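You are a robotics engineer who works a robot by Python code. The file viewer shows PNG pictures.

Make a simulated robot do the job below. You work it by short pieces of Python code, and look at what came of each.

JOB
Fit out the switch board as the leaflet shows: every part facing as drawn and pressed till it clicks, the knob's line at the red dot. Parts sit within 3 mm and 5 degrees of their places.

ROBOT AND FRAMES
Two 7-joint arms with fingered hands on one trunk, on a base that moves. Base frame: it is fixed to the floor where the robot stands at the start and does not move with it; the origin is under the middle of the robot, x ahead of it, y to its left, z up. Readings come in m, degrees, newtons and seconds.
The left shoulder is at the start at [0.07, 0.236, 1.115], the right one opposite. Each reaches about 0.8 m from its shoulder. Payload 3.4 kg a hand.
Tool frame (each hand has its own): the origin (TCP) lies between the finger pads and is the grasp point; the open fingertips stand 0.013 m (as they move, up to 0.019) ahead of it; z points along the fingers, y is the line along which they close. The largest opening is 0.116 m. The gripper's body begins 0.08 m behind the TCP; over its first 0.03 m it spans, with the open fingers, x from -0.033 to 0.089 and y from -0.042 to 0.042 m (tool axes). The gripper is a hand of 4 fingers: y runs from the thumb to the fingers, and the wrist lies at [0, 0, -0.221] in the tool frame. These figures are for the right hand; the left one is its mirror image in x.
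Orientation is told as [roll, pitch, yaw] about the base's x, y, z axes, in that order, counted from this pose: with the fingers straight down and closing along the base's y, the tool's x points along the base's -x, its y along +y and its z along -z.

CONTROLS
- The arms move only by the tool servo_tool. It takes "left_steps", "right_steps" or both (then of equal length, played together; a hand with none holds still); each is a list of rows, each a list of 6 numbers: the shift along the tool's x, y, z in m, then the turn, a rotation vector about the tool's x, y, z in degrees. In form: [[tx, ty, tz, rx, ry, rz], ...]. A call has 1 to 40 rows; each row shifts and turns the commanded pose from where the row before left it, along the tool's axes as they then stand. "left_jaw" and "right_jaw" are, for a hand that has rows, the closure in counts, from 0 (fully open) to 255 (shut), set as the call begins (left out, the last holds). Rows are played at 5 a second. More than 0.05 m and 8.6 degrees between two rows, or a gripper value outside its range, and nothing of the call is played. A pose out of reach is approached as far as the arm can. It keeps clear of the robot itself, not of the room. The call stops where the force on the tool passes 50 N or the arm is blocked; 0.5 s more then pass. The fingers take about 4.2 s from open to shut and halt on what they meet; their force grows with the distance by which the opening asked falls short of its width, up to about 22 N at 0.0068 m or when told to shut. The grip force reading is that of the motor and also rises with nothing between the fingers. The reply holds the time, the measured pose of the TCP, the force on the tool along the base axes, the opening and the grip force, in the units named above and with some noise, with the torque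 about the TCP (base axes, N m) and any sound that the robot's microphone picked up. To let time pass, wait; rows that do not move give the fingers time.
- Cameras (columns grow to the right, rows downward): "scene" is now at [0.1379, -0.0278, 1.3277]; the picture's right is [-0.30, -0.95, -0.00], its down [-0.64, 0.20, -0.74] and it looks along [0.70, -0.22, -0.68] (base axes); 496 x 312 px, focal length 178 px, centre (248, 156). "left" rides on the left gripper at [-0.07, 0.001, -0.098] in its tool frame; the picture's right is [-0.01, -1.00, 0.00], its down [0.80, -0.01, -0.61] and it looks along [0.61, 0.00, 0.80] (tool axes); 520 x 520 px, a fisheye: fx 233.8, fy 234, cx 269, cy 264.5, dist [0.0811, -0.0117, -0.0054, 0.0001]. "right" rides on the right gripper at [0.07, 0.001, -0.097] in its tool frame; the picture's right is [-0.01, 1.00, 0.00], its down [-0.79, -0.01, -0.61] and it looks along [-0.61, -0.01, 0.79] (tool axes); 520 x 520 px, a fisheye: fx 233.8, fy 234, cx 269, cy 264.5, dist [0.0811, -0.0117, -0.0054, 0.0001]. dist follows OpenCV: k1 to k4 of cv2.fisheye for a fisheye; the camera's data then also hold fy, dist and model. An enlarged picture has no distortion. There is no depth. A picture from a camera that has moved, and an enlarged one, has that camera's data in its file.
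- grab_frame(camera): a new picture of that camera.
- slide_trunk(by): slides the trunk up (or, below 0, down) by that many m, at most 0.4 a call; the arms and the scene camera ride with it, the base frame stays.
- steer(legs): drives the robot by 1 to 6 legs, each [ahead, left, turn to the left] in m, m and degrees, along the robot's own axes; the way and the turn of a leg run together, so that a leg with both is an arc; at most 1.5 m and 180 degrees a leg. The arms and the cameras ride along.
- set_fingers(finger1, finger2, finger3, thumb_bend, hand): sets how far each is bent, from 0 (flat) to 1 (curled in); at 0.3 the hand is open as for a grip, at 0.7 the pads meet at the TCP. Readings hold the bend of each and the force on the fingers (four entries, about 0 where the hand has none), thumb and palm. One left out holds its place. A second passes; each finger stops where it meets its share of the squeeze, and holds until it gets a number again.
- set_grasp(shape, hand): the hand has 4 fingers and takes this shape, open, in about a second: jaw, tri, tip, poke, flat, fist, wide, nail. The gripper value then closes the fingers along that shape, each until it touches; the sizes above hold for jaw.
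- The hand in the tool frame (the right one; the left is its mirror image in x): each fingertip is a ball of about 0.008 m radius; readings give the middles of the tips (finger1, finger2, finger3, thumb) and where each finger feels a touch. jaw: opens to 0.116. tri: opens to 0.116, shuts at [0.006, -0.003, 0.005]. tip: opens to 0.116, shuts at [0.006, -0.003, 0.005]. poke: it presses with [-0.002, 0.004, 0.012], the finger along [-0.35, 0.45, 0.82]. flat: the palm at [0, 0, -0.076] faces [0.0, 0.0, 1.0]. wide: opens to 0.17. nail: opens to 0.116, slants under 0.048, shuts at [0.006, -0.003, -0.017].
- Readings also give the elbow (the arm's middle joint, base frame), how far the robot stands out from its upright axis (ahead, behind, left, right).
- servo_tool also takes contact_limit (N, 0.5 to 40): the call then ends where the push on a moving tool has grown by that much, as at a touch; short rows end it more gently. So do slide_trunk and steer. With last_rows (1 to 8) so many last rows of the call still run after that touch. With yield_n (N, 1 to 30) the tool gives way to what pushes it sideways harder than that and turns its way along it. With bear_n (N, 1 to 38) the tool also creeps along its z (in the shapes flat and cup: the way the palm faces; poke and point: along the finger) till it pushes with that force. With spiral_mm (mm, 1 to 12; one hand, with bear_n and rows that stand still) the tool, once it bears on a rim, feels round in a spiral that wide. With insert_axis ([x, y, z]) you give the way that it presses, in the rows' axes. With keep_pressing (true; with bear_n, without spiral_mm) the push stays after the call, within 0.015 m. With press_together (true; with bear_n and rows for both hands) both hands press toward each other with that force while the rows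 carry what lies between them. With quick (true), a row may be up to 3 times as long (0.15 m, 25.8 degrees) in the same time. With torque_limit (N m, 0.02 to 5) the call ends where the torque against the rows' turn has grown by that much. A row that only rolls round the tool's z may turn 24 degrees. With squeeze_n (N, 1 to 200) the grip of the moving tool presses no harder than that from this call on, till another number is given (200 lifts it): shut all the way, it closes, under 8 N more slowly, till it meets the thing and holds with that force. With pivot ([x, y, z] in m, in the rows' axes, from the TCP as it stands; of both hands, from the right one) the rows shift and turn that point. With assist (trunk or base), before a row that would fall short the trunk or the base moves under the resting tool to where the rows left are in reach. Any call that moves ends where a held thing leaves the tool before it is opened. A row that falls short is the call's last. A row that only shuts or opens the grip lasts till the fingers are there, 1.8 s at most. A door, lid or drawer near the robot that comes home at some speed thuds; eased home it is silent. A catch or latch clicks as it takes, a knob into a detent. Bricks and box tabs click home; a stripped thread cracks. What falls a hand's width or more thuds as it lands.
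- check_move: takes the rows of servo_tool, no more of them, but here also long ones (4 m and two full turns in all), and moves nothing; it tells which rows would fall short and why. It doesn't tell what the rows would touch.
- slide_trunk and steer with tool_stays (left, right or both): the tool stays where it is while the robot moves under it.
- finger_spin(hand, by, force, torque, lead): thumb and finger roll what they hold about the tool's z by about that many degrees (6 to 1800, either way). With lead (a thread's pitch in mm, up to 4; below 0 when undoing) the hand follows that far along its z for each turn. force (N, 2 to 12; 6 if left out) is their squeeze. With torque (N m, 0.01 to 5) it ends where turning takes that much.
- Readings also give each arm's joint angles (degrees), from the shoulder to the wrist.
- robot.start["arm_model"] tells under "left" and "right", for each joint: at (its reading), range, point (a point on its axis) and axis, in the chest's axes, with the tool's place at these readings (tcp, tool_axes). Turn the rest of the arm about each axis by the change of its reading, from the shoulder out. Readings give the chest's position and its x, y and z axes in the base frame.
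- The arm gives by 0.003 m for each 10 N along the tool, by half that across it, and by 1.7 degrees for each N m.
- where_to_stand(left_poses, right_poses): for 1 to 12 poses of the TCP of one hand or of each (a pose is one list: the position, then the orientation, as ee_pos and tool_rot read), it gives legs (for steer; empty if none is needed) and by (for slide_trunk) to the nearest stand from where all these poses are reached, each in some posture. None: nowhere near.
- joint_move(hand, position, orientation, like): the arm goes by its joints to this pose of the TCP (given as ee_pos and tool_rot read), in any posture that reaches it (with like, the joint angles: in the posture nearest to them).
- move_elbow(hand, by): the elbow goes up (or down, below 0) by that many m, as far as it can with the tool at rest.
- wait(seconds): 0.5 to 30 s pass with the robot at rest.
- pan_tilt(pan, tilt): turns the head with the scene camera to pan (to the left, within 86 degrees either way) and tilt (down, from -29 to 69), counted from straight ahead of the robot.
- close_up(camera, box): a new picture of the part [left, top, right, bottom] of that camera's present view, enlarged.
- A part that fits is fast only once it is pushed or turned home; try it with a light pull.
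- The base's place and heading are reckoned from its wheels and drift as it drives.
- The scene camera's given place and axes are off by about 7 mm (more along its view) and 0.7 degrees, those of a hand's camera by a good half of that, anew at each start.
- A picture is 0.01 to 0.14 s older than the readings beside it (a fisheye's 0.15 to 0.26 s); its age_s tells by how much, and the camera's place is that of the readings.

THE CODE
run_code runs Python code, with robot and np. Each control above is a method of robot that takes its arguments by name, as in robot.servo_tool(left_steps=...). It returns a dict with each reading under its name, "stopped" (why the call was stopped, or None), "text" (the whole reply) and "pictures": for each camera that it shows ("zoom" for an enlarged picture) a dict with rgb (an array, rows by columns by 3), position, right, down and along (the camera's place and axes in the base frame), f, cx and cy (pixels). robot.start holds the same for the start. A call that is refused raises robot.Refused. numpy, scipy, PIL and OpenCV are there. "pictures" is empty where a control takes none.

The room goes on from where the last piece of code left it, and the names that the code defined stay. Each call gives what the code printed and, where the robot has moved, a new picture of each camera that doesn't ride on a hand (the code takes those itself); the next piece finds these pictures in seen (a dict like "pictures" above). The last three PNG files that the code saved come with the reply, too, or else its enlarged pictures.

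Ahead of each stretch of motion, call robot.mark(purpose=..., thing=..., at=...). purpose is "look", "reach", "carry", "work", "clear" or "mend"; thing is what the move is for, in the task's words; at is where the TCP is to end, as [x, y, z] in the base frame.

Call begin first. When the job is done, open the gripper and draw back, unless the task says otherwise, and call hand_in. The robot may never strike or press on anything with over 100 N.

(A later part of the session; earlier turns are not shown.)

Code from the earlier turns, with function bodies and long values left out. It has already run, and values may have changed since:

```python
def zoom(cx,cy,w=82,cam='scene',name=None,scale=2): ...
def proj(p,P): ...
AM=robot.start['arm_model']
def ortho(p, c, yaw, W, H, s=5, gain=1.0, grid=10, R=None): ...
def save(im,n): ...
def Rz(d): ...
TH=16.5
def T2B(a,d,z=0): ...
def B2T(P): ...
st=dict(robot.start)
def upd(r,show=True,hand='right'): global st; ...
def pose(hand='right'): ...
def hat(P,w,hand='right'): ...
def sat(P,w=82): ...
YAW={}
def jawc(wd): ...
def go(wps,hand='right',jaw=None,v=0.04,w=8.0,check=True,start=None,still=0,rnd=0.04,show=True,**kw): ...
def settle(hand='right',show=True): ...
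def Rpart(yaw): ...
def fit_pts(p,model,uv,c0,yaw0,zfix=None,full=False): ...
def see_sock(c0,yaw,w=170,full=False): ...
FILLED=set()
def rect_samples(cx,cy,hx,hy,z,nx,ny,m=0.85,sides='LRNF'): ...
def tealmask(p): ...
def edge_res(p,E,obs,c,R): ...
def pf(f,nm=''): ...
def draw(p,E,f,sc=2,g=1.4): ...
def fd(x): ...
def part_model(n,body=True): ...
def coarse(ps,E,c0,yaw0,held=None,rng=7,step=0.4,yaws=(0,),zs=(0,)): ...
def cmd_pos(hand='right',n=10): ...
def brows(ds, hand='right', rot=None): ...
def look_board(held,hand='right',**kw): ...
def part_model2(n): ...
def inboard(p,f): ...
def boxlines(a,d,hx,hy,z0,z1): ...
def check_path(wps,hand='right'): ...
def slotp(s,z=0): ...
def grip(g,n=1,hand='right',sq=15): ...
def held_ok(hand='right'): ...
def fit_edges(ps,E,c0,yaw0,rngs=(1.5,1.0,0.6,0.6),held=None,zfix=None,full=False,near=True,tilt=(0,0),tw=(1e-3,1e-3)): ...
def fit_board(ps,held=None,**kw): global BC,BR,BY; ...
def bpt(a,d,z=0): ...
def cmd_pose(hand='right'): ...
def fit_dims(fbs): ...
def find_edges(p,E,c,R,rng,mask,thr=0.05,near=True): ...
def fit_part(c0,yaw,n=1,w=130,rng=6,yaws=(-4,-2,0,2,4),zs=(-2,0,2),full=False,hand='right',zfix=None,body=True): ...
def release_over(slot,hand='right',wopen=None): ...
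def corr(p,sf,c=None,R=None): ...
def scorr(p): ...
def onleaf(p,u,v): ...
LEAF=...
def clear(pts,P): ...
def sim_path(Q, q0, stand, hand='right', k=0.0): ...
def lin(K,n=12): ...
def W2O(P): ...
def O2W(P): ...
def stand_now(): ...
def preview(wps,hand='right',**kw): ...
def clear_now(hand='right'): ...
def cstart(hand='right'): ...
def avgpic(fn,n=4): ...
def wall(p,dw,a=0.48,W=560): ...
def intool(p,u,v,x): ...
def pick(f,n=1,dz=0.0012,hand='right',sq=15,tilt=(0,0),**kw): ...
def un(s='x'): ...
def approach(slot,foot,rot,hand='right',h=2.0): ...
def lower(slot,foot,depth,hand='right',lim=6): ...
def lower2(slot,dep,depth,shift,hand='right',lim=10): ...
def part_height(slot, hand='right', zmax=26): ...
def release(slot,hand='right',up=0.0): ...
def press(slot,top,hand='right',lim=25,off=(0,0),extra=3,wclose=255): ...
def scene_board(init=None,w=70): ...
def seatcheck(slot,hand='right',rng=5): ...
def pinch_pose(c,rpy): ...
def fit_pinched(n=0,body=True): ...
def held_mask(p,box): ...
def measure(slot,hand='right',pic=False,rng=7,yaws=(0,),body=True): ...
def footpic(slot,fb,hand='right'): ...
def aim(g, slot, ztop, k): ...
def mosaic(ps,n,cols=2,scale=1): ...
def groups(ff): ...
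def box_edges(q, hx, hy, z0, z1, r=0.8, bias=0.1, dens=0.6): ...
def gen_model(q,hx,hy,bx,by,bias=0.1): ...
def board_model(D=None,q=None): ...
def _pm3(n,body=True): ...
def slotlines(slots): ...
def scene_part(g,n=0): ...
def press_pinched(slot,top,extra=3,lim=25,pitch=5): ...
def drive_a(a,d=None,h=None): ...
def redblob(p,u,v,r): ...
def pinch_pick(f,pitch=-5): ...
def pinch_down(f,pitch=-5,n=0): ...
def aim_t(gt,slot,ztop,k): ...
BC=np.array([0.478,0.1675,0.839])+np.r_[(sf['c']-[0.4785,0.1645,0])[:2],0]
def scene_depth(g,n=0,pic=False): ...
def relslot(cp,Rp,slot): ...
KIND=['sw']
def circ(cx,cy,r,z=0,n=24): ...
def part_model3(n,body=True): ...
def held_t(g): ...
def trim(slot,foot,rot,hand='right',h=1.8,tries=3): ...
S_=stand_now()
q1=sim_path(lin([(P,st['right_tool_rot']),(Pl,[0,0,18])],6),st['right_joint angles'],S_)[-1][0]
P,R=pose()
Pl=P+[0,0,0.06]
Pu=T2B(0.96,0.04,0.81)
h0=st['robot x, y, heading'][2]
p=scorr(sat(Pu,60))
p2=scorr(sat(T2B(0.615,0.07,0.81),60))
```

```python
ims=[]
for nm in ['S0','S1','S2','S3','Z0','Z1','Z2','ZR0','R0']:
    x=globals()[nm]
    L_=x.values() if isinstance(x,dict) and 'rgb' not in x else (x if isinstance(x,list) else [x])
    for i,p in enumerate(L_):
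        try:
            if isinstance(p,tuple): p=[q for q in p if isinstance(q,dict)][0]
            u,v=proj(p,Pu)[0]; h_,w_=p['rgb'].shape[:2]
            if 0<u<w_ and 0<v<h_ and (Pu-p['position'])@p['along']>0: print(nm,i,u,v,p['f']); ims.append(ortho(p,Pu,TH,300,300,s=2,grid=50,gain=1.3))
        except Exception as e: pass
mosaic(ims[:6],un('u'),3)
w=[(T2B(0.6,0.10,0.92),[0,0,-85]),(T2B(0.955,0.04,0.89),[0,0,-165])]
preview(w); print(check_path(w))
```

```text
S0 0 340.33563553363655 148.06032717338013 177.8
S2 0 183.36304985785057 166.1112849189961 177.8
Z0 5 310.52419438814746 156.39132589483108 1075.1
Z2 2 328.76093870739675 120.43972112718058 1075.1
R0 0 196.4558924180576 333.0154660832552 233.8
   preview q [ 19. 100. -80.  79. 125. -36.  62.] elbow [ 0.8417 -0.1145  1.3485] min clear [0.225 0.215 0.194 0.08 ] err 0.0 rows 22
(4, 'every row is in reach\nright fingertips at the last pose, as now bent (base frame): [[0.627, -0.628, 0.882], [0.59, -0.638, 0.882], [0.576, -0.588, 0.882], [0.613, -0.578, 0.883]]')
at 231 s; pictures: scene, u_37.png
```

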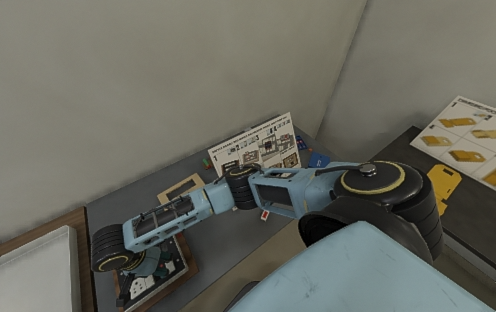

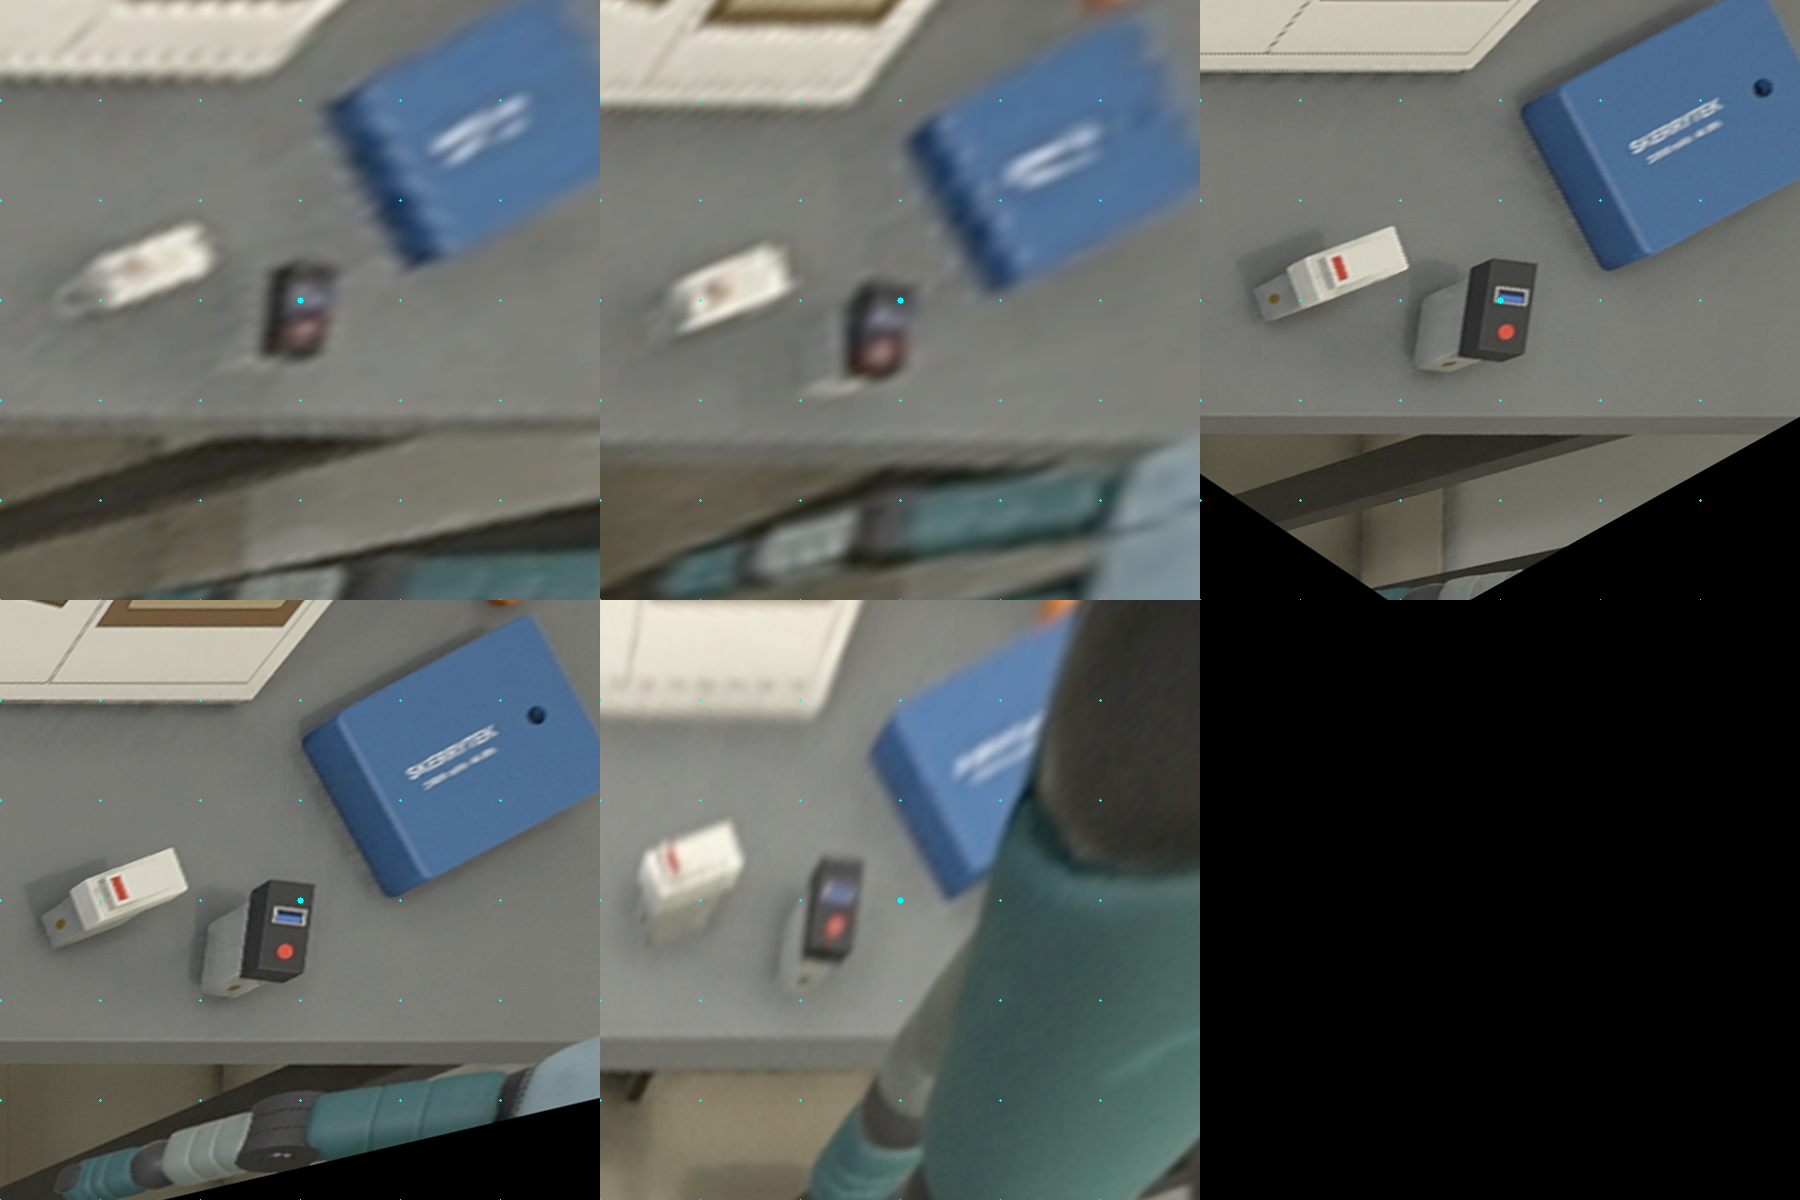

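```python
Pu=T2B(0.942,0.037,0.81)
robot.mark(purpose='reach',thing='second USB module',at=[float(x) for x in Pu])
w=[(T2B(0.6,0.10,0.92),[0,0,-85]),(T2B(0.925,0.04,0.905),[0,0,-165]),(Pu+[0,0,0.055],[0,-2,-168.5])]
go(w,start=cstart(),rnd=0.08); settle(); clear_now()
p=hat(Pu,200); save(p['rgb'],un('u'))
f=fit_part(Pu,-168.5,1,w=170,rng=22,yaws=(-6,-4,-2,0,2,4,6),zs=(-2,0,2)); print(B2T(f['c']))
save(draw(f['p'],f['E'],f,1.5,1.2),un('u'))
```

```text
t 236.6 stopped None | {"right joints allow a turn about the tool's z of": [100.0, -240.0]}
   ee_pos=[0.5937, -0.5955, 0.8657] tool_rot=[0.0, -2.2, -168.3] contact_force=[0.9, -0.2, -0.8] width=0.0366 grasp_force=0.1 finger forces=[0.0, 0.1, 0.1, 0.0, 0.0, 0.0] joint angles=[20.7, 96.5, -82.3, 78.4, 119.2, -35.4, 71.0] elbow=[0.4257, -0.5415, 1.3327] base [0.1402, -0.1172, 25.9] chest [0.1398, -0.1158, 1.3297]
   rows 23 err mm [-1.3  0.2  0.7]
   settled t 237.1 [0.5938, -0.5954, 0.8658] [0.0, -2.2, -168.3] moved [0.1 0.1 0.1] F [-0.18, 0.18, -0.18] w 0.0366 {}
   elbow [ 0.8445 -0.1106  1.3343] clear [0.458 0.448 0.218 0.109] tcp [0.9414 0.0359 0.8658]
part c [ 0.598  -0.5862  0.8103] yaw -169.79 tilt [0. 0.] n 140 inl 140 med 0.041
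   in tool [ 8.09 -8.13 55.26]
[0.9338 0.0425 0.8103]
at 237 s; pictures: scene, u_38.png, u_39.png
```

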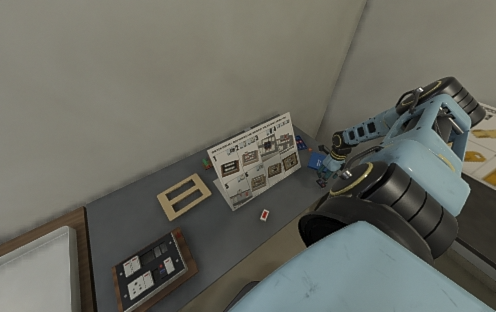

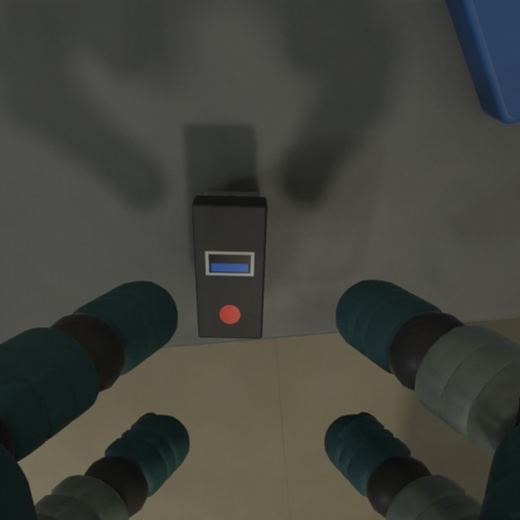

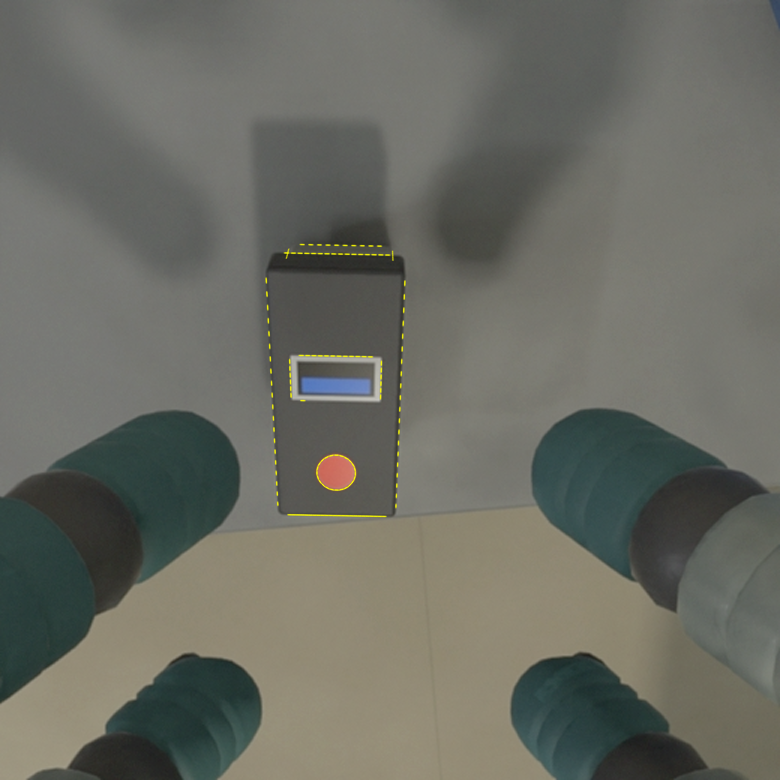

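```python
sp,sf=scene_board(); 
LAMP_S=scorr(sat(T2B(0.615,0.07,0.81),40))
g=pick(f,1,dz=0.0016,tilt=(0,-3.5)); print(g['ok'])
save(draw(sp[1],sf['E'],sf,1.5),un('b'))
```

```text
scene c [0.4774 0.165  0.8408] yaw 17.02 tilt [ 0.05 -0.04] n 990 inl 774 med 0.129
t 238.5 stopped None | {"right joints allow a turn about the tool's z of": [100.0, -240.0]}
   ee_pos=[0.5987, -0.5871, 0.8108] tool_rot=[0.0, -3.2, -169.9] contact_force=[0.5, -0.1, 0.2] width=0.0366 grasp_force=0.0 finger forces=[0.0, 0.0, 0.0, 0.0, 0.1, 0.0] joint angles=[19.6, 85.1, -82.1, 67.1, 118.4, -35.2, 72.0] elbow=[0.4424, -0.5335, 1.2826] base [0.1402, -0.1172, 25.9] chest [0.1399, -0.1157, 1.3298]
   rows 5 err mm [ 0.7 -0.9 -1.1]
   settled t 239.0 [0.5986, -0.5869, 0.8106] [0.0, -3.2, -169.9] moved [-0.1  0.2 -0.2] F [0.19, 0.02, 0.24] w 0.0366 {}
part c [ 0.5984 -0.5869  0.8099] yaw -169.84 tilt [0. 0.] n 148 inl 148 med 0.029
   in tool [-0.18 -0.06  0.67]
t 240.3 stopped None | {'left_mean force': [-0.05, 0.04, -0.09], 'right_mean force': [-0.12, 0.02, 0.27], 'right_touch': [[0.0192, 0.0107, 0.0036], [-0.0182, 0.0112, 0.0037], [-0.0193, -0.0107, 0.0041], [0.0193, -0.0114, 0.0034]], "right joints allow a turn about the tool's z of": [100.0, -240.0]}
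   ee_pos=[0.5988, -0.5871, 0.8105] tool_rot=[0.0, -3.2, -169.9] contact_force=[-0.1, 0.9, 0.6] width=0.0214 grasp_force=15.0 finger forces=[12.9, 13.1, 13.3, 0.0, 12.9, 0.0] joint angles=[19.6, 85.1, -82.2, 67.2, 118.3, -35.1, 72.1] elbow=[0.4424, -0.5335, 1.2826] base [0.1402, -0.1172, 25.9] chest [0.14, -0.1158, 1.3297]
part c [ 0.5984 -0.587   0.81  ] yaw -169.05 tilt [0. 0.] n 127 inl 126 med 0.041
   in tool [-0.36 -0.18  0.54]
True
at 240 s; pictures: scene, p155.png, b_40.png
```

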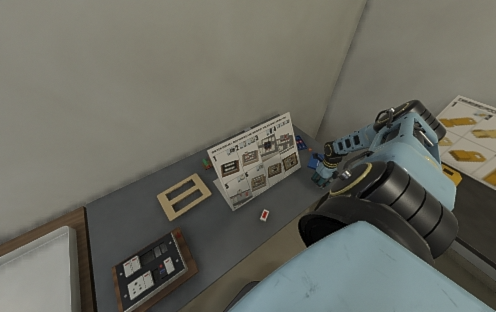

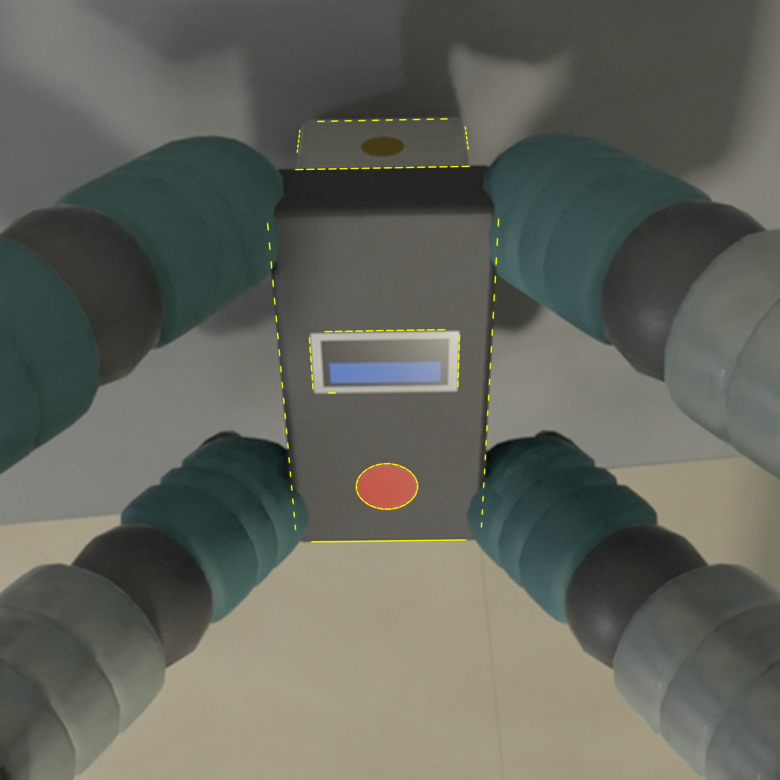

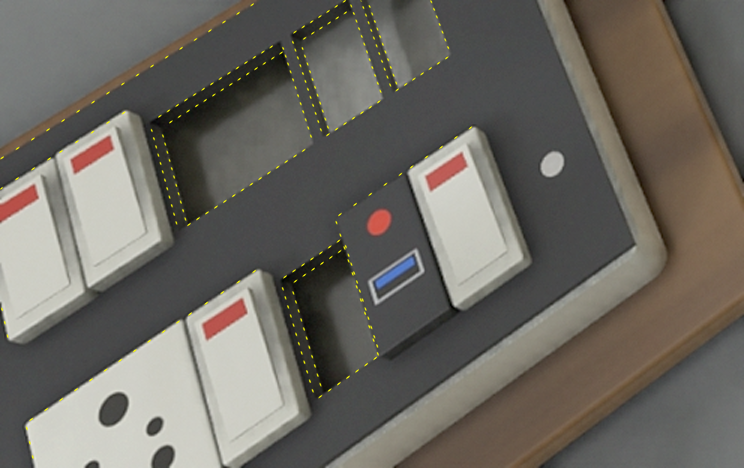

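```python
BC=np.array([0.478,0.1675,0.8395])+np.r_[(sf['c'][:2]-[0.4785,0.1645]),0]; BY=17.1; BR=Rpart(BY)
gt=held_t(g); T,e=aim_t(gt,'n4',48,0); print(T,e)
robot.mark(purpose='carry',thing='second USB module',at=[float(x) for x in slotp('n4',24)])
P,R=pose()
w=[(P+[0,0,0.085],[0,-3.5,-165]),(T2B(0.6,0.10,0.925),[0,-3.5,-70]),(T+[0,0,0.035],e),(T,e)]
preview(w)
go(w,start=cstart(),rnd=0.06); settle(); print(held_ok())
foot,rot,fb,g=measure('n4',pic=True,yaws=(-0.5,0,0.5))
```

```text
[0.4464 0.1469 0.888 ] [ 0.     -3.2    16.2512]
   preview q [ 51.  -6. -85.  68.  48. -83.  -5.] elbow [0.4833 0.0406 1.1624] min clear [0.226 0.216 0.184 0.082] err 0.0 rows 28
t 246.6 stopped None | {'right_touch': [[0.0187, 0.0106, 0.0042], [-0.0191, 0.0112, 0.0036], [-0.0177, -0.0109, 0.0038], [0.0195, -0.011, 0.0033]], "right joints allow a turn about the tool's z of": [140.0, -170.0]}
   ee_pos=[0.4474, 0.1463, 0.8878] tool_rot=[-0.1, -3.2, 16.1] contact_force=[-0.7, 0.4, -0.3] width=0.0211 grasp_force=15.2 finger forces=[12.3, 13.0, 13.7, 0.1, 11.7, 0.0] joint angles=[50.8, -5.2, -85.2, 69.7, 47.3, -83.8, -4.5] elbow=[0.4695, -0.1596, 1.1592] base [0.1402, -0.1172, 25.9] chest [0.1403, -0.1133, 1.3285]
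   rows 28 err mm [ 1.  -0.6 -0.2]
   settled t 247.1 [0.4464, 0.1459, 0.8869] [-0.1, -3.2, 16.1] moved [-1.  -0.4 -0.9] F [-0.06, -0.14, -0.11] w 0.0211 {}
True
board c [0.4783 0.1669 0.8394] yaw 17.26 tilt [0.05 0.21] n 178 inl 157 med 0.072
part c [0.4465 0.1457 0.8872] yaw 16.98 tilt [-0.2   0.08] n 124 inl 119 med 0.059
   in tool [-0.1  -0.18 -0.34]
   part top [-0.86 -1.59 47.92] foot [-0.79 -1.71 18.92] rot [-0.24 -0.14 -0.29]
at 247 s; pictures: scene, m_41.png
```

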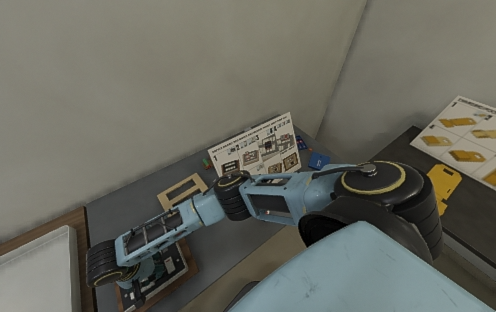

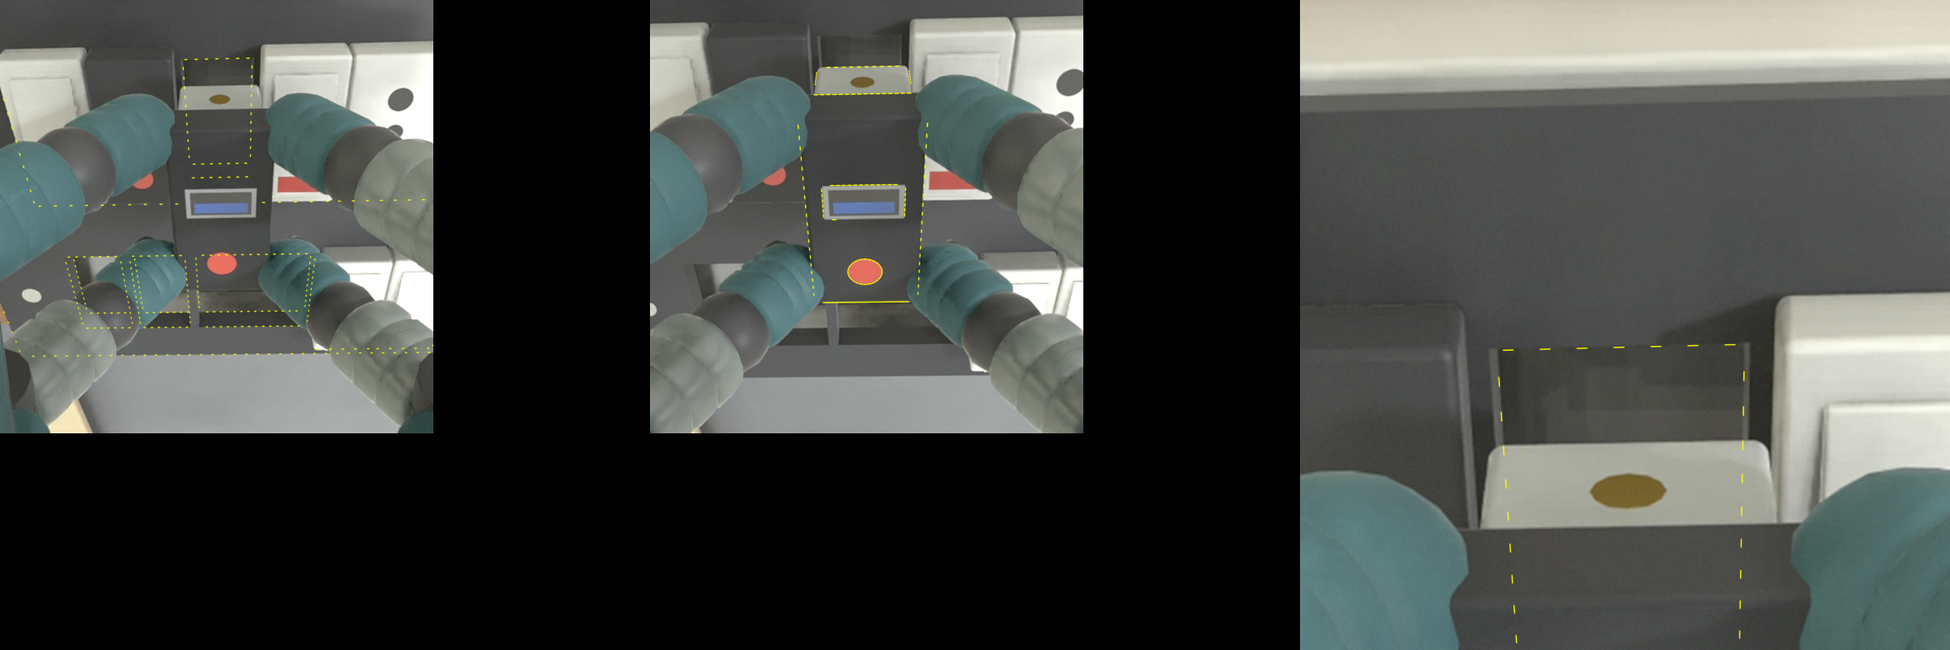

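```python
foot,rot,fb,g=approach('n4',foot,rot,h=2.5)
foot,rot,ok=trim('n4',foot,rot); print(ok)
if ok: dep=lower('n4',foot,5.6,lim=9)
```

```text
settled t 249.6 [0.4486, 0.1452, 0.87] [0.1, -3.3, 16.5] moved [-0.2 -0.3  0. ] F [0.16, -0.49, -0.15] w 0.0211 {}
board c [0.4789 0.1659 0.8387] yaw 17.18 tilt [-0.02  0.15] n 208 inl 178 med 0.090
part c [0.4488 0.145  0.8702] yaw 17.57 tilt [-0.42  0.17] n 123 inl 122 med 0.041
   in tool [-0.16 -0.23 -0.2 ]
   part top [-0.45  0.04 31.53] foot [-0.46 -0.17  2.53] rot [-0.4   0.02  0.39]
True
t 251.0 stopped None | {'right_touch': [[0.0188, 0.0099, 0.0035], [-0.0187, 0.0109, 0.0043], [-0.0192, -0.0118, 0.0046], [0.0189, -0.0116, 0.0038]], "right joints allow a turn about the tool's z of": [130.0, -170.0]}
   ee_pos=[0.4489, 0.1464, 0.8681] tool_rot=[0.2, -3.3, 16.5] contact_force=[-0.2, -3.3, 7.7] width=0.0213 grasp_force=14.6 finger forces=[12.7, 13.5, 15.9, 0.1, 13.7, 0.0] joint angles=[49.3, -6.3, -86.1, 65.5, 46.2, -80.4, -6.3] elbow=[0.4639, -0.1573, 1.1552] base [0.1402, -0.1172, 25.9] chest [0.1393, -0.1135, 1.3273]
   settled t 251.5 [0.4489, 0.1464, 0.8679] [0.1, -3.3, 16.5] moved [ 0.   0.  -0.2] F [0.93, -3.89, 7.68] w 0.0215 {}
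board c [0.4794 0.1667 0.8406] yaw 17.05 tilt [-0.16  0.06] n 209 inl 173 med 0.074
   depth 1.61
at 251 s; pictures: scene, l_42.png
```

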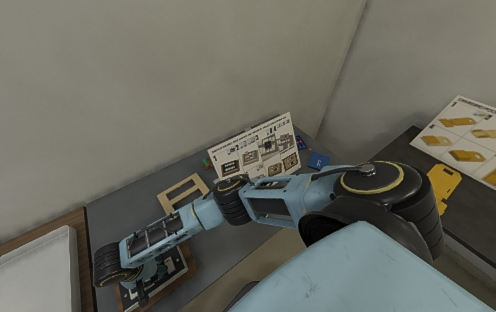

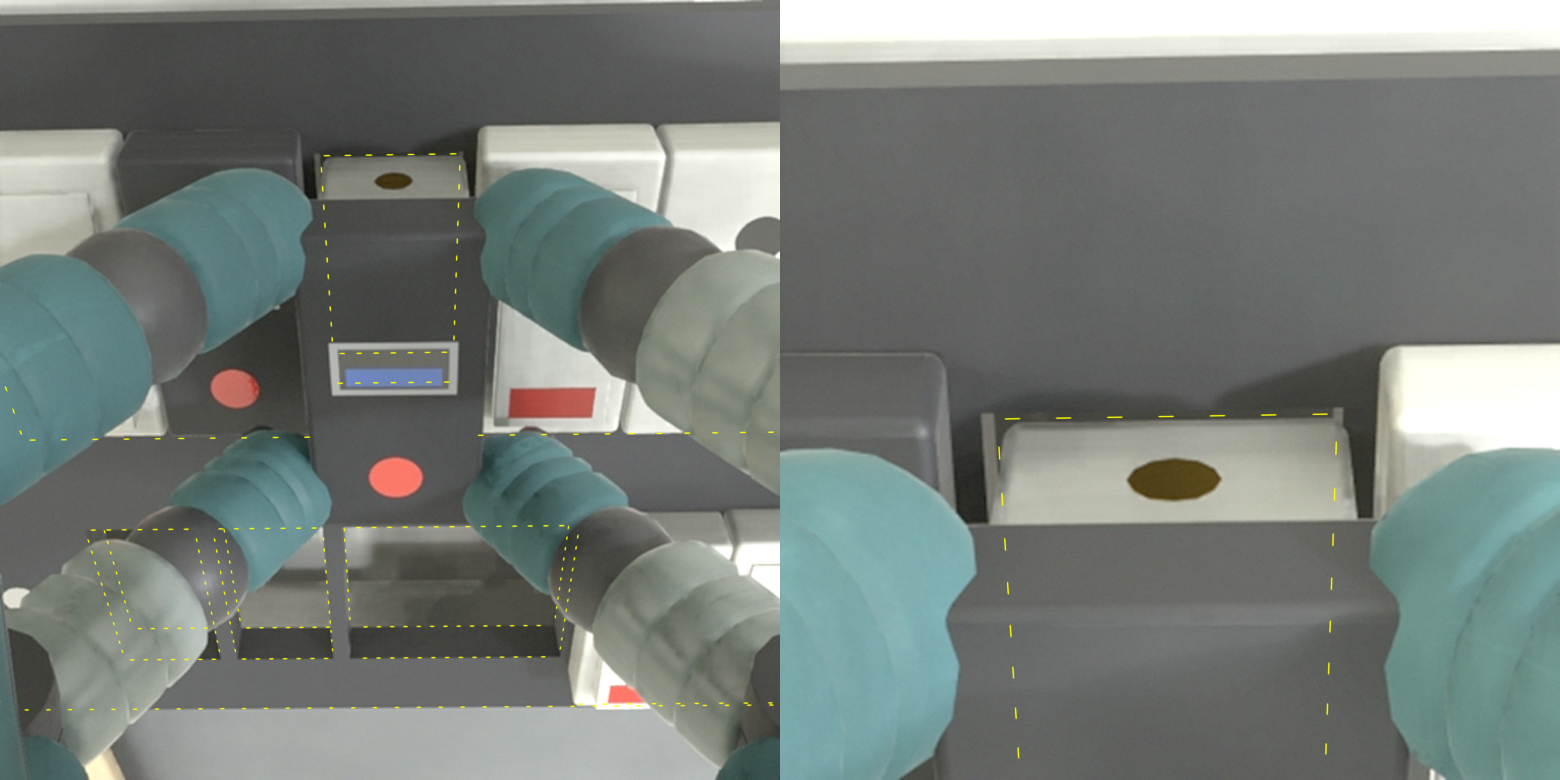

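```python
foot,rot,fb,g=measure('n4'); print(BR.T@st['right_mean force']); cp=cstart(); print(BR.T@(cp[0]-pose()[0])*1000,cp[1])
```

```text
board c [0.4794 0.1667 0.8406] yaw 17.05 tilt [-0.15  0.06] n 206 inl 170 med 0.070
part c [0.4489 0.1457 0.8692] yaw 17.39 tilt [0.03 0.48] n 122 inl 118 med 0.053
   in tool [ 0.08 -0.68 -1.29]
   part top [-0.29 -0.37 28.46] foot [-0.5  -0.28 -0.54] rot [0.18 0.42 0.34]
[ 3.9834 -0.2718  7.6836]
[-0.7824 -0.2903 -3.9058] [ 0.0983 -3.3046 16.5225]
at 251 s; pictures: scene, 1000_zoom.png, 1001_zoom.png, 1002_zoom.png
```

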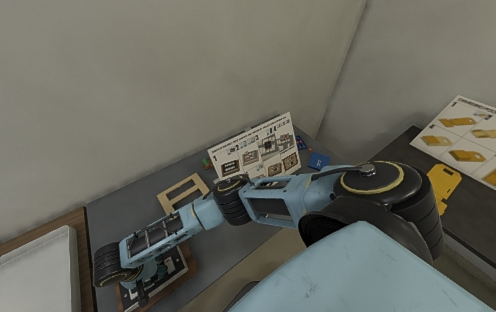

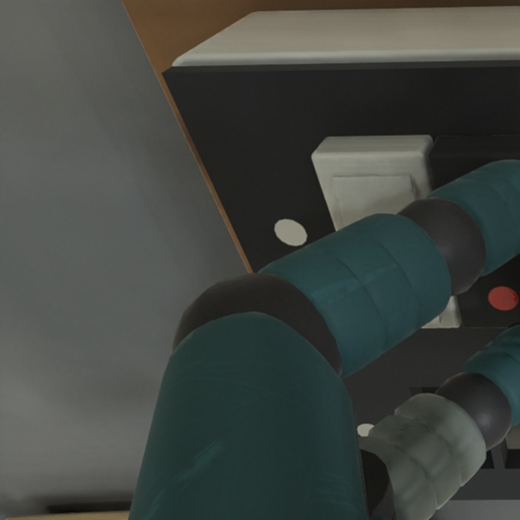

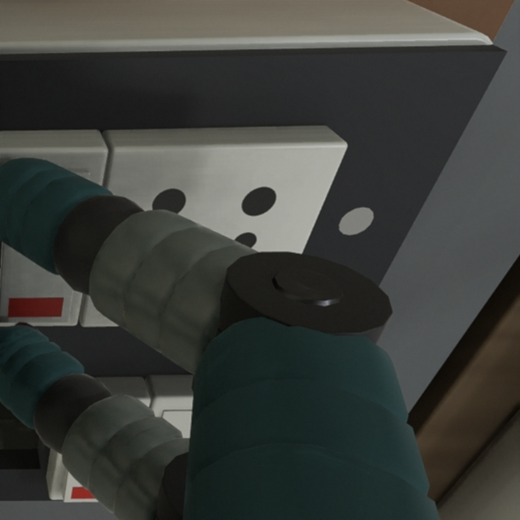

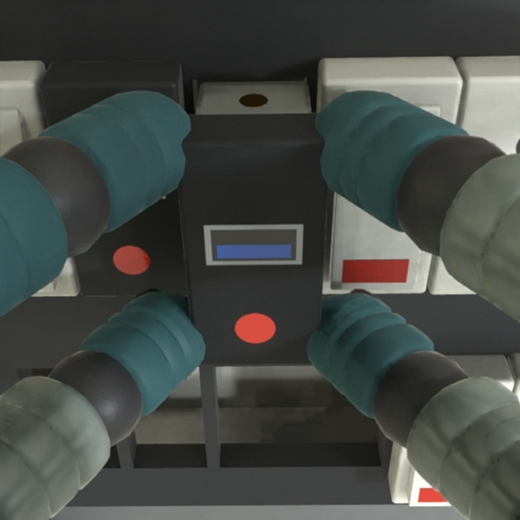

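```python
dep=lower2('n4',0.54,3.0,(1.6,0.2),lim=6)
foot,rot,fb,g=measure('n4')
```

```text
t 252.4 stopped None | {'right_touch': [[0.0188, 0.0091, 0.0038], [-0.0185, 0.0119, 0.005], [-0.0191, -0.0107, 0.004], [0.0196, -0.0123, 0.0032]], "right joints allow a turn about the tool's z of": [140.0, -170.0]}
   ee_pos=[0.449, 0.1442, 0.8644] tool_rot=[0.2, -3.3, 16.5] contact_force=[0.3, -0.4, 3.7] width=0.0215 grasp_force=14.9 finger forces=[13.0, 17.4, 15.2, 0.0, 12.8, 0.0] joint angles=[49.1, -6.0, -86.2, 65.6, 46.0, -80.0, -6.4] elbow=[0.4659, -0.1571, 1.1521] base [0.1402, -0.1171, 25.9] chest [0.1391, -0.1134, 1.3276]
   settled t 252.9 [0.449, 0.1441, 0.8644] [0.3, -3.3, 16.5] moved [ 0.  -0.1  0. ] F [0.34, -0.23, 4.27] w 0.0215 {}
board c [0.4792 0.165  0.8404] yaw 17.12 tilt [-0.11  0.21] n 221 inl 179 med 0.079
   depth 3.75 F board [0.3044 0.2492 4.2716]
board c [0.4792 0.165  0.8404] yaw 17.10 tilt [-0.1  0.2] n 225 inl 177 med 0.084
part c [0.4491 0.1435 0.865 ] yaw 17.43 tilt [-0.57  0.27] n 123 inl 115 med 0.060
   in tool [ 0.01 -0.61 -0.6 ]
   part top [ 0.28 -0.08 24.57] foot [ 0.24 -0.32 -4.43] rot [-0.47  0.07  0.32]
at 253 s; pictures: scene, l_43.png
```

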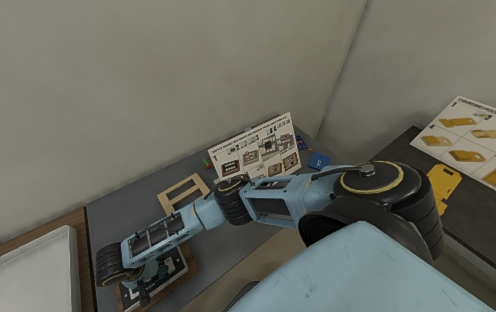

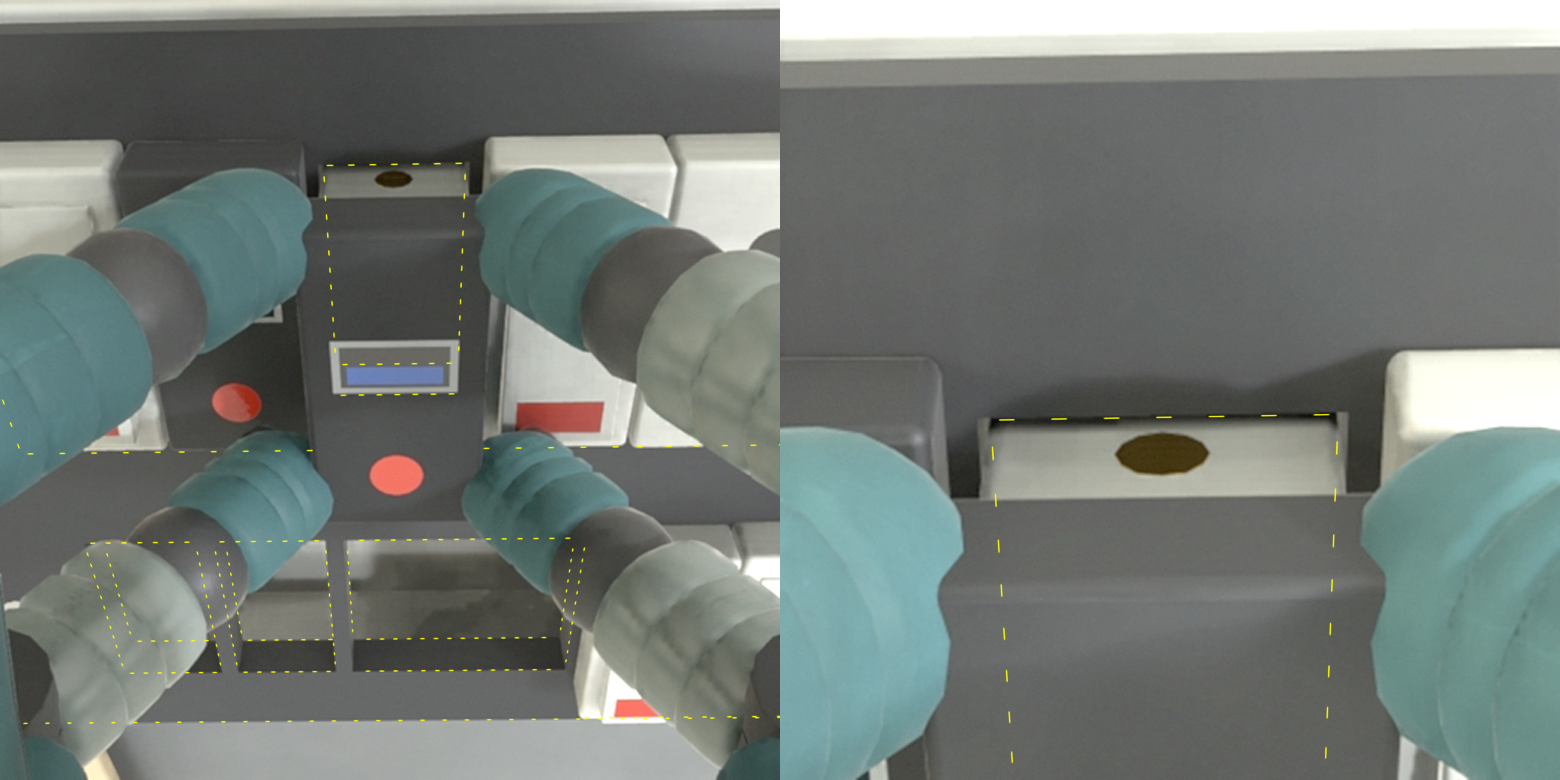

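```python
robot.mark(purpose='work',thing='second USB module: press till it clicks',at=[float(x) for x in slotp('n4',22)])
def stands(slot,ztop,n=1):
    g=fit_part(slotp(slot,ztop),BY,n,w=160 if n==1 else 180,rng=2,yaws=(0,),zs=(-6,-4,-2,-1,0,1),full=True,body=False); return relslot(g['c'],g['R'],slot)+(g,)
release('n4',up=0.8)
foot,rot,g=stands('n4',24.5)
if np.abs(rot).max()<5 and g['inl']>60:
    r=press('n4',foot[2]+29,off=(0,18),extra=1); FILLED.add('n4'); seatcheck('n4')
```

```text
t 254.8 stopped None | {'left_mean force': [0.3, -0.24, 0.02], 'right_mean force': [-0.15, 0.02, 0.53], 'right_touch': [[0.0158, 0.0181, 0.0123], [-0.0164, 0.0209, 0.0125], None, None], "right joints allow a turn about the tool's z of": [130.0, -170.0]}
   ee_pos=[0.4491, 0.1442, 0.8648] tool_rot=[0.1, -3.3, 16.6] contact_force=[1.1, 1.0, 2.1] width=0.0259 grasp_force=0.1 finger forces=[0.6, 0.9, 0.0, 0.0, 0.2, 0.0] joint angles=[49.1, -6.0, -86.2, 65.8, 46.0, -80.1, -6.3] elbow=[0.4659, -0.1571, 1.1521] base [0.1402, -0.1172, 25.9] chest [0.1396, -0.113, 1.3277]
board c [0.4794 0.1649 0.8403] yaw 17.13 tilt [-0.12  0.03] n 229 inl 195 med 0.064
   part top at 24.25 0.22
part c [0.4495 0.1434 0.8645] yaw 17.49 tilt [-0.41  0.57] n 114 inl 113 med 0.061
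   in tool [-0.11 -0.87  0.33]
   part top [ 0.3   0.02 24.12] foot [ 0.03 -0.13 -4.88] rot [-0.3   0.54  0.36]
t 261.4 stopped stopped in row 14 (right hand): the force on the tool changed by as much as was asked; the commanded pose now lies on the row's line, as far along as the tool got | {"right joints allow a turn about the tool's z of": [130.0, -170.0], 'heard': 'snap', 'stopped in row 14 (right hand)': "the force on the tool changed by as much as was asked; the commanded pose now lies on the row's line, as far along as the tool got"}
   ee_pos=[0.4679, 0.1514, 0.8618] tool_rot=[-0.1, -2.7, 16.8] contact_force=[0.5, -2.3, 4.4] width=0.0002 grasp_force=14.6 finger forces=[0.0, 0.1, 0.0, 0.1, 0.0, 0.0] joint angles=[49.7, -7.6, -84.4, 60.1, 47.2, -79.0, -11.0] elbow=[0.4627, -0.1505, 1.1591] base [0.1402, -0.1172, 25.9] chest [0.1397, -0.1141, 1.3274]
   settled t 261.9 [0.468, 0.1511, 0.8619] [0.1, -2.9, 16.7] moved [ 0.1 -0.3  0.1] F [0.05, -0.58, 3.43] w 0.0001 {}
board c [0.4803 0.1667 0.8401] yaw 17.00 tilt [0.05 0.25] n 190 inl 169 med 0.064
scene c [0.4762 0.1638 0.8432] yaw 17.25 tilt [-0.06 -0.34] n 322 inl 163 med 0.247
at 262 s; pictures: scene, h_44.png, s_45.png
```

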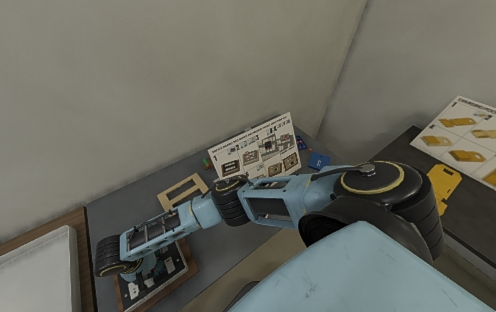

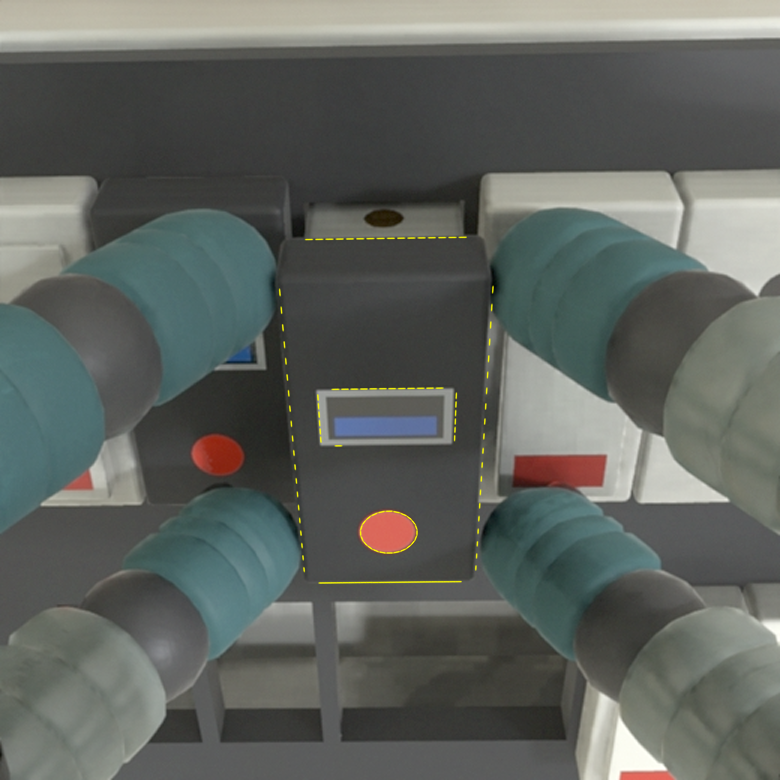

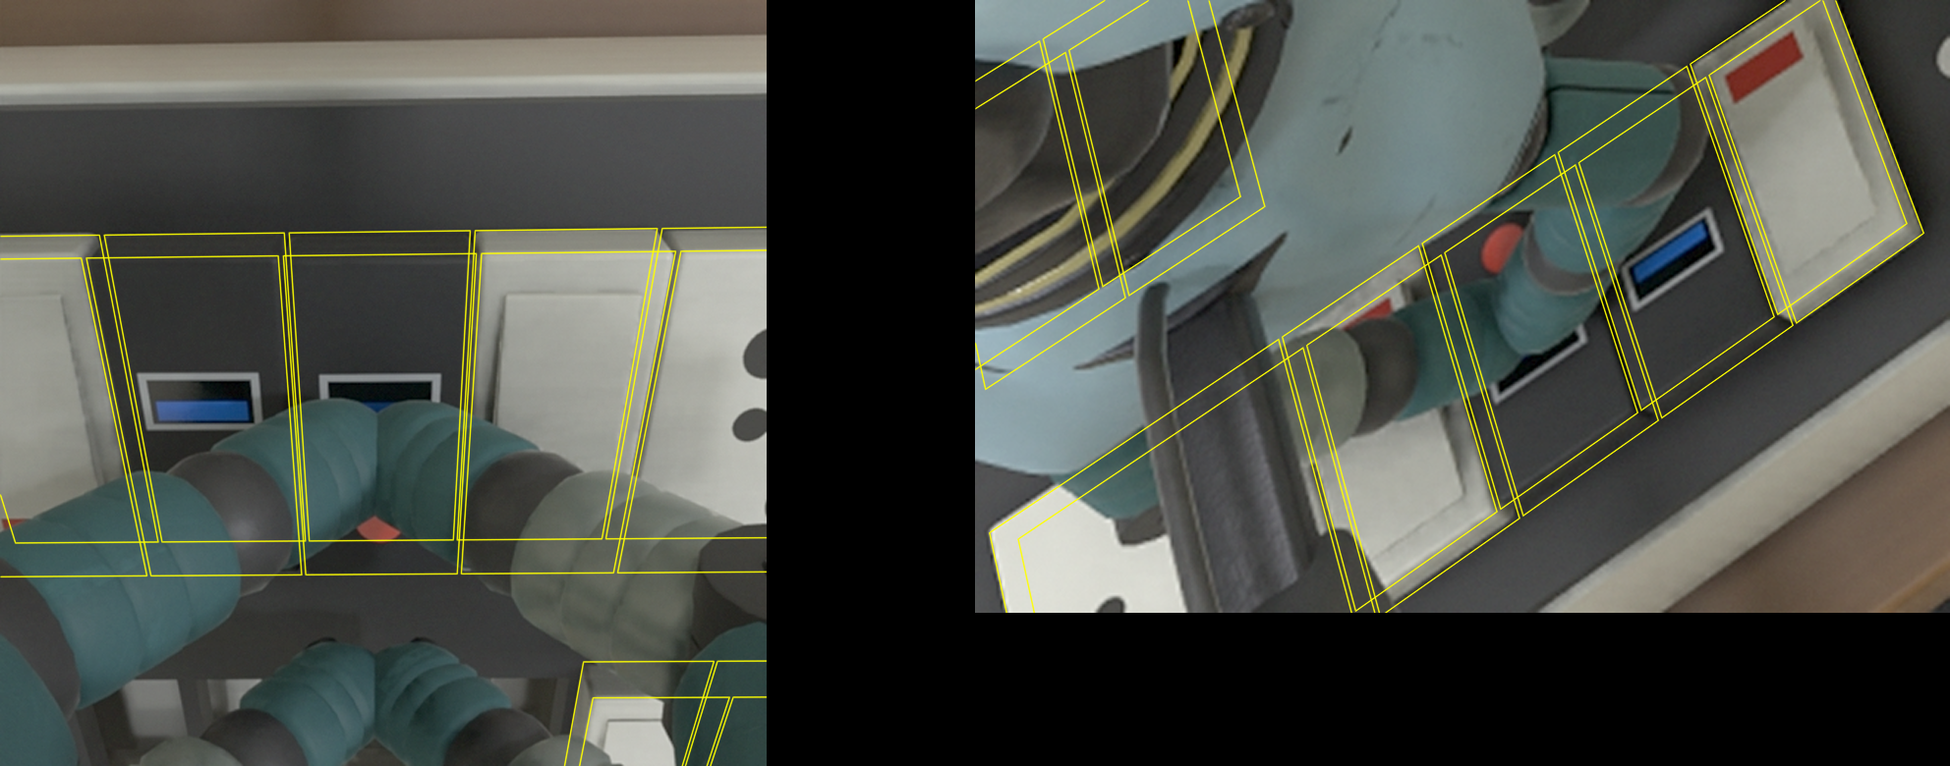

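```python
KIND[0]='sw'
print(type(LEAF), LEAF.keys() if isinstance(LEAF,dict) else np.shape(LEAF))
Pl=np.array([0.5345,-0.273,0.810])
save(ortho(LAMP_S,Pl,-44,90,90,s=7,grid=5,gain=1.2),un('lamp'))
import glob,os
print(sorted(glob.glob('*.png'),key=os.path.getmtime)[:40], os.getcwd())
a=zoom(272,148,44); b=zoom(275,172,50)
mosaic([a['rgb'],b['rgb']],un('leaf'))
```

```text
<class 'numpy.ndarray'> (2610, 3)
['c.png', 'cal1.png', 'cal2.png', 'b.png', 'r37.png', 's41.png', 's44.png', 'w1.png', 'w2.png', 'c1.png', 'c2.png', 'd1.png', 'd2.png', 'e1.png', 'e2.png', 'f1.png', 'g1.png', 'g2.png', 'h1.png', 'p56.png', 'a.png', 'm58.png', 'l_0.png', 'l_1.png', 'h_2.png', 's_3.png', 'o_4.png', 'f_5.png', 'o_6.png', 'z_7.png', 'g_8.png', 'f_9.png', 'p_10.png', 'p_11.png', 'm_12.png', 'm_13.png', 'm_14.png', 'm_15.png', 'm_16.png', 'm_17.png'] /workdir/runs/start0
at 262 s; pictures: lamp_46.png, leaf_47.png
```

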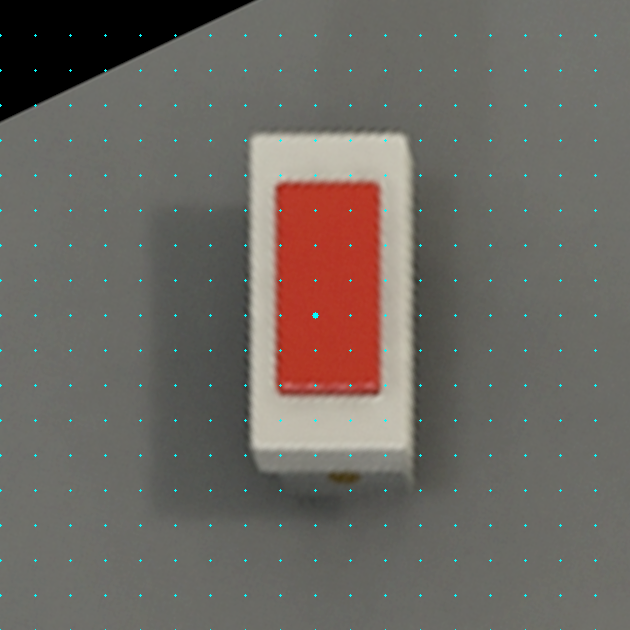

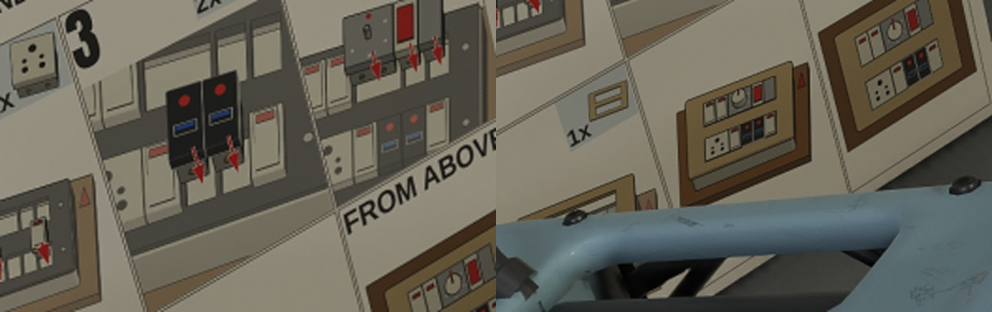

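```python
Pl=np.array([0.5345,-0.273,0.810])+Rpart(-44)@[0.002,0.0035,0]+[0.0005,0.002,0]
robot.mark(purpose='reach',thing='lamp module',at=[float(x) for x in Pl])
P,R=pose()
w=[(P+[0,0,0.045],[0,-3,15]),(Pl+[0,0,0.085],[0,-3.5,-44]),(Pl+[0,0,0.036],[0,-3.5,-44])]
preview(w); go(w,start=cstart(),jaw=jawc(0.036),rnd=0.06); settle()
f=fit_part(Pl,-44,1,w=150,rng=10,yaws=(-3,-1.5,0,1.5,3),zs=(-2,0,2))
save(draw(f['p'],f['E'],f,1.5,1.2),un('u'))
```

```text
preview q [ 24.  75. -73. 119.  46. -60.  35.] elbow [ 0.8168 -0.0677  1.2427] min clear [0.224 0.214 0.188 0.068] err 0.0 rows 15
t 266.3 stopped None | {"right joints allow a turn about the tool's z of": [140.0, -210.0]}
   ee_pos=[0.5339, -0.2759, 0.8446] tool_rot=[0.0, -3.6, -44.0] contact_force=[0.1, -0.9, -0.1] width=0.0354 grasp_force=0.1 finger forces=[0.1, 0.0, 0.0, 0.0, 0.1, 0.0] joint angles=[21.3, 74.5, -70.9, 119.2, 44.5, -61.0, 35.3] elbow=[0.4567, -0.5063, 1.2398] base [0.1402, -0.1172, 25.9] chest [0.1402, -0.1148, 1.3283]
   rows 15 err mm [-2.2 -1.  -1.4]
   settled t 266.8 [0.5339, -0.2757, 0.8445] [0.0, -3.6, -44.0] moved [ 0.   0.2 -0.1] F [-0.31, 0.13, -0.27] w 0.0354 {}
part c [ 0.5357 -0.2732  0.8099] yaw -43.80 tilt [0. 0.] n 100 inl 100 med 0.025
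   in tool [ 2.55  3.05 34.48]
at 267 s; pictures: scene, u_48.png
```

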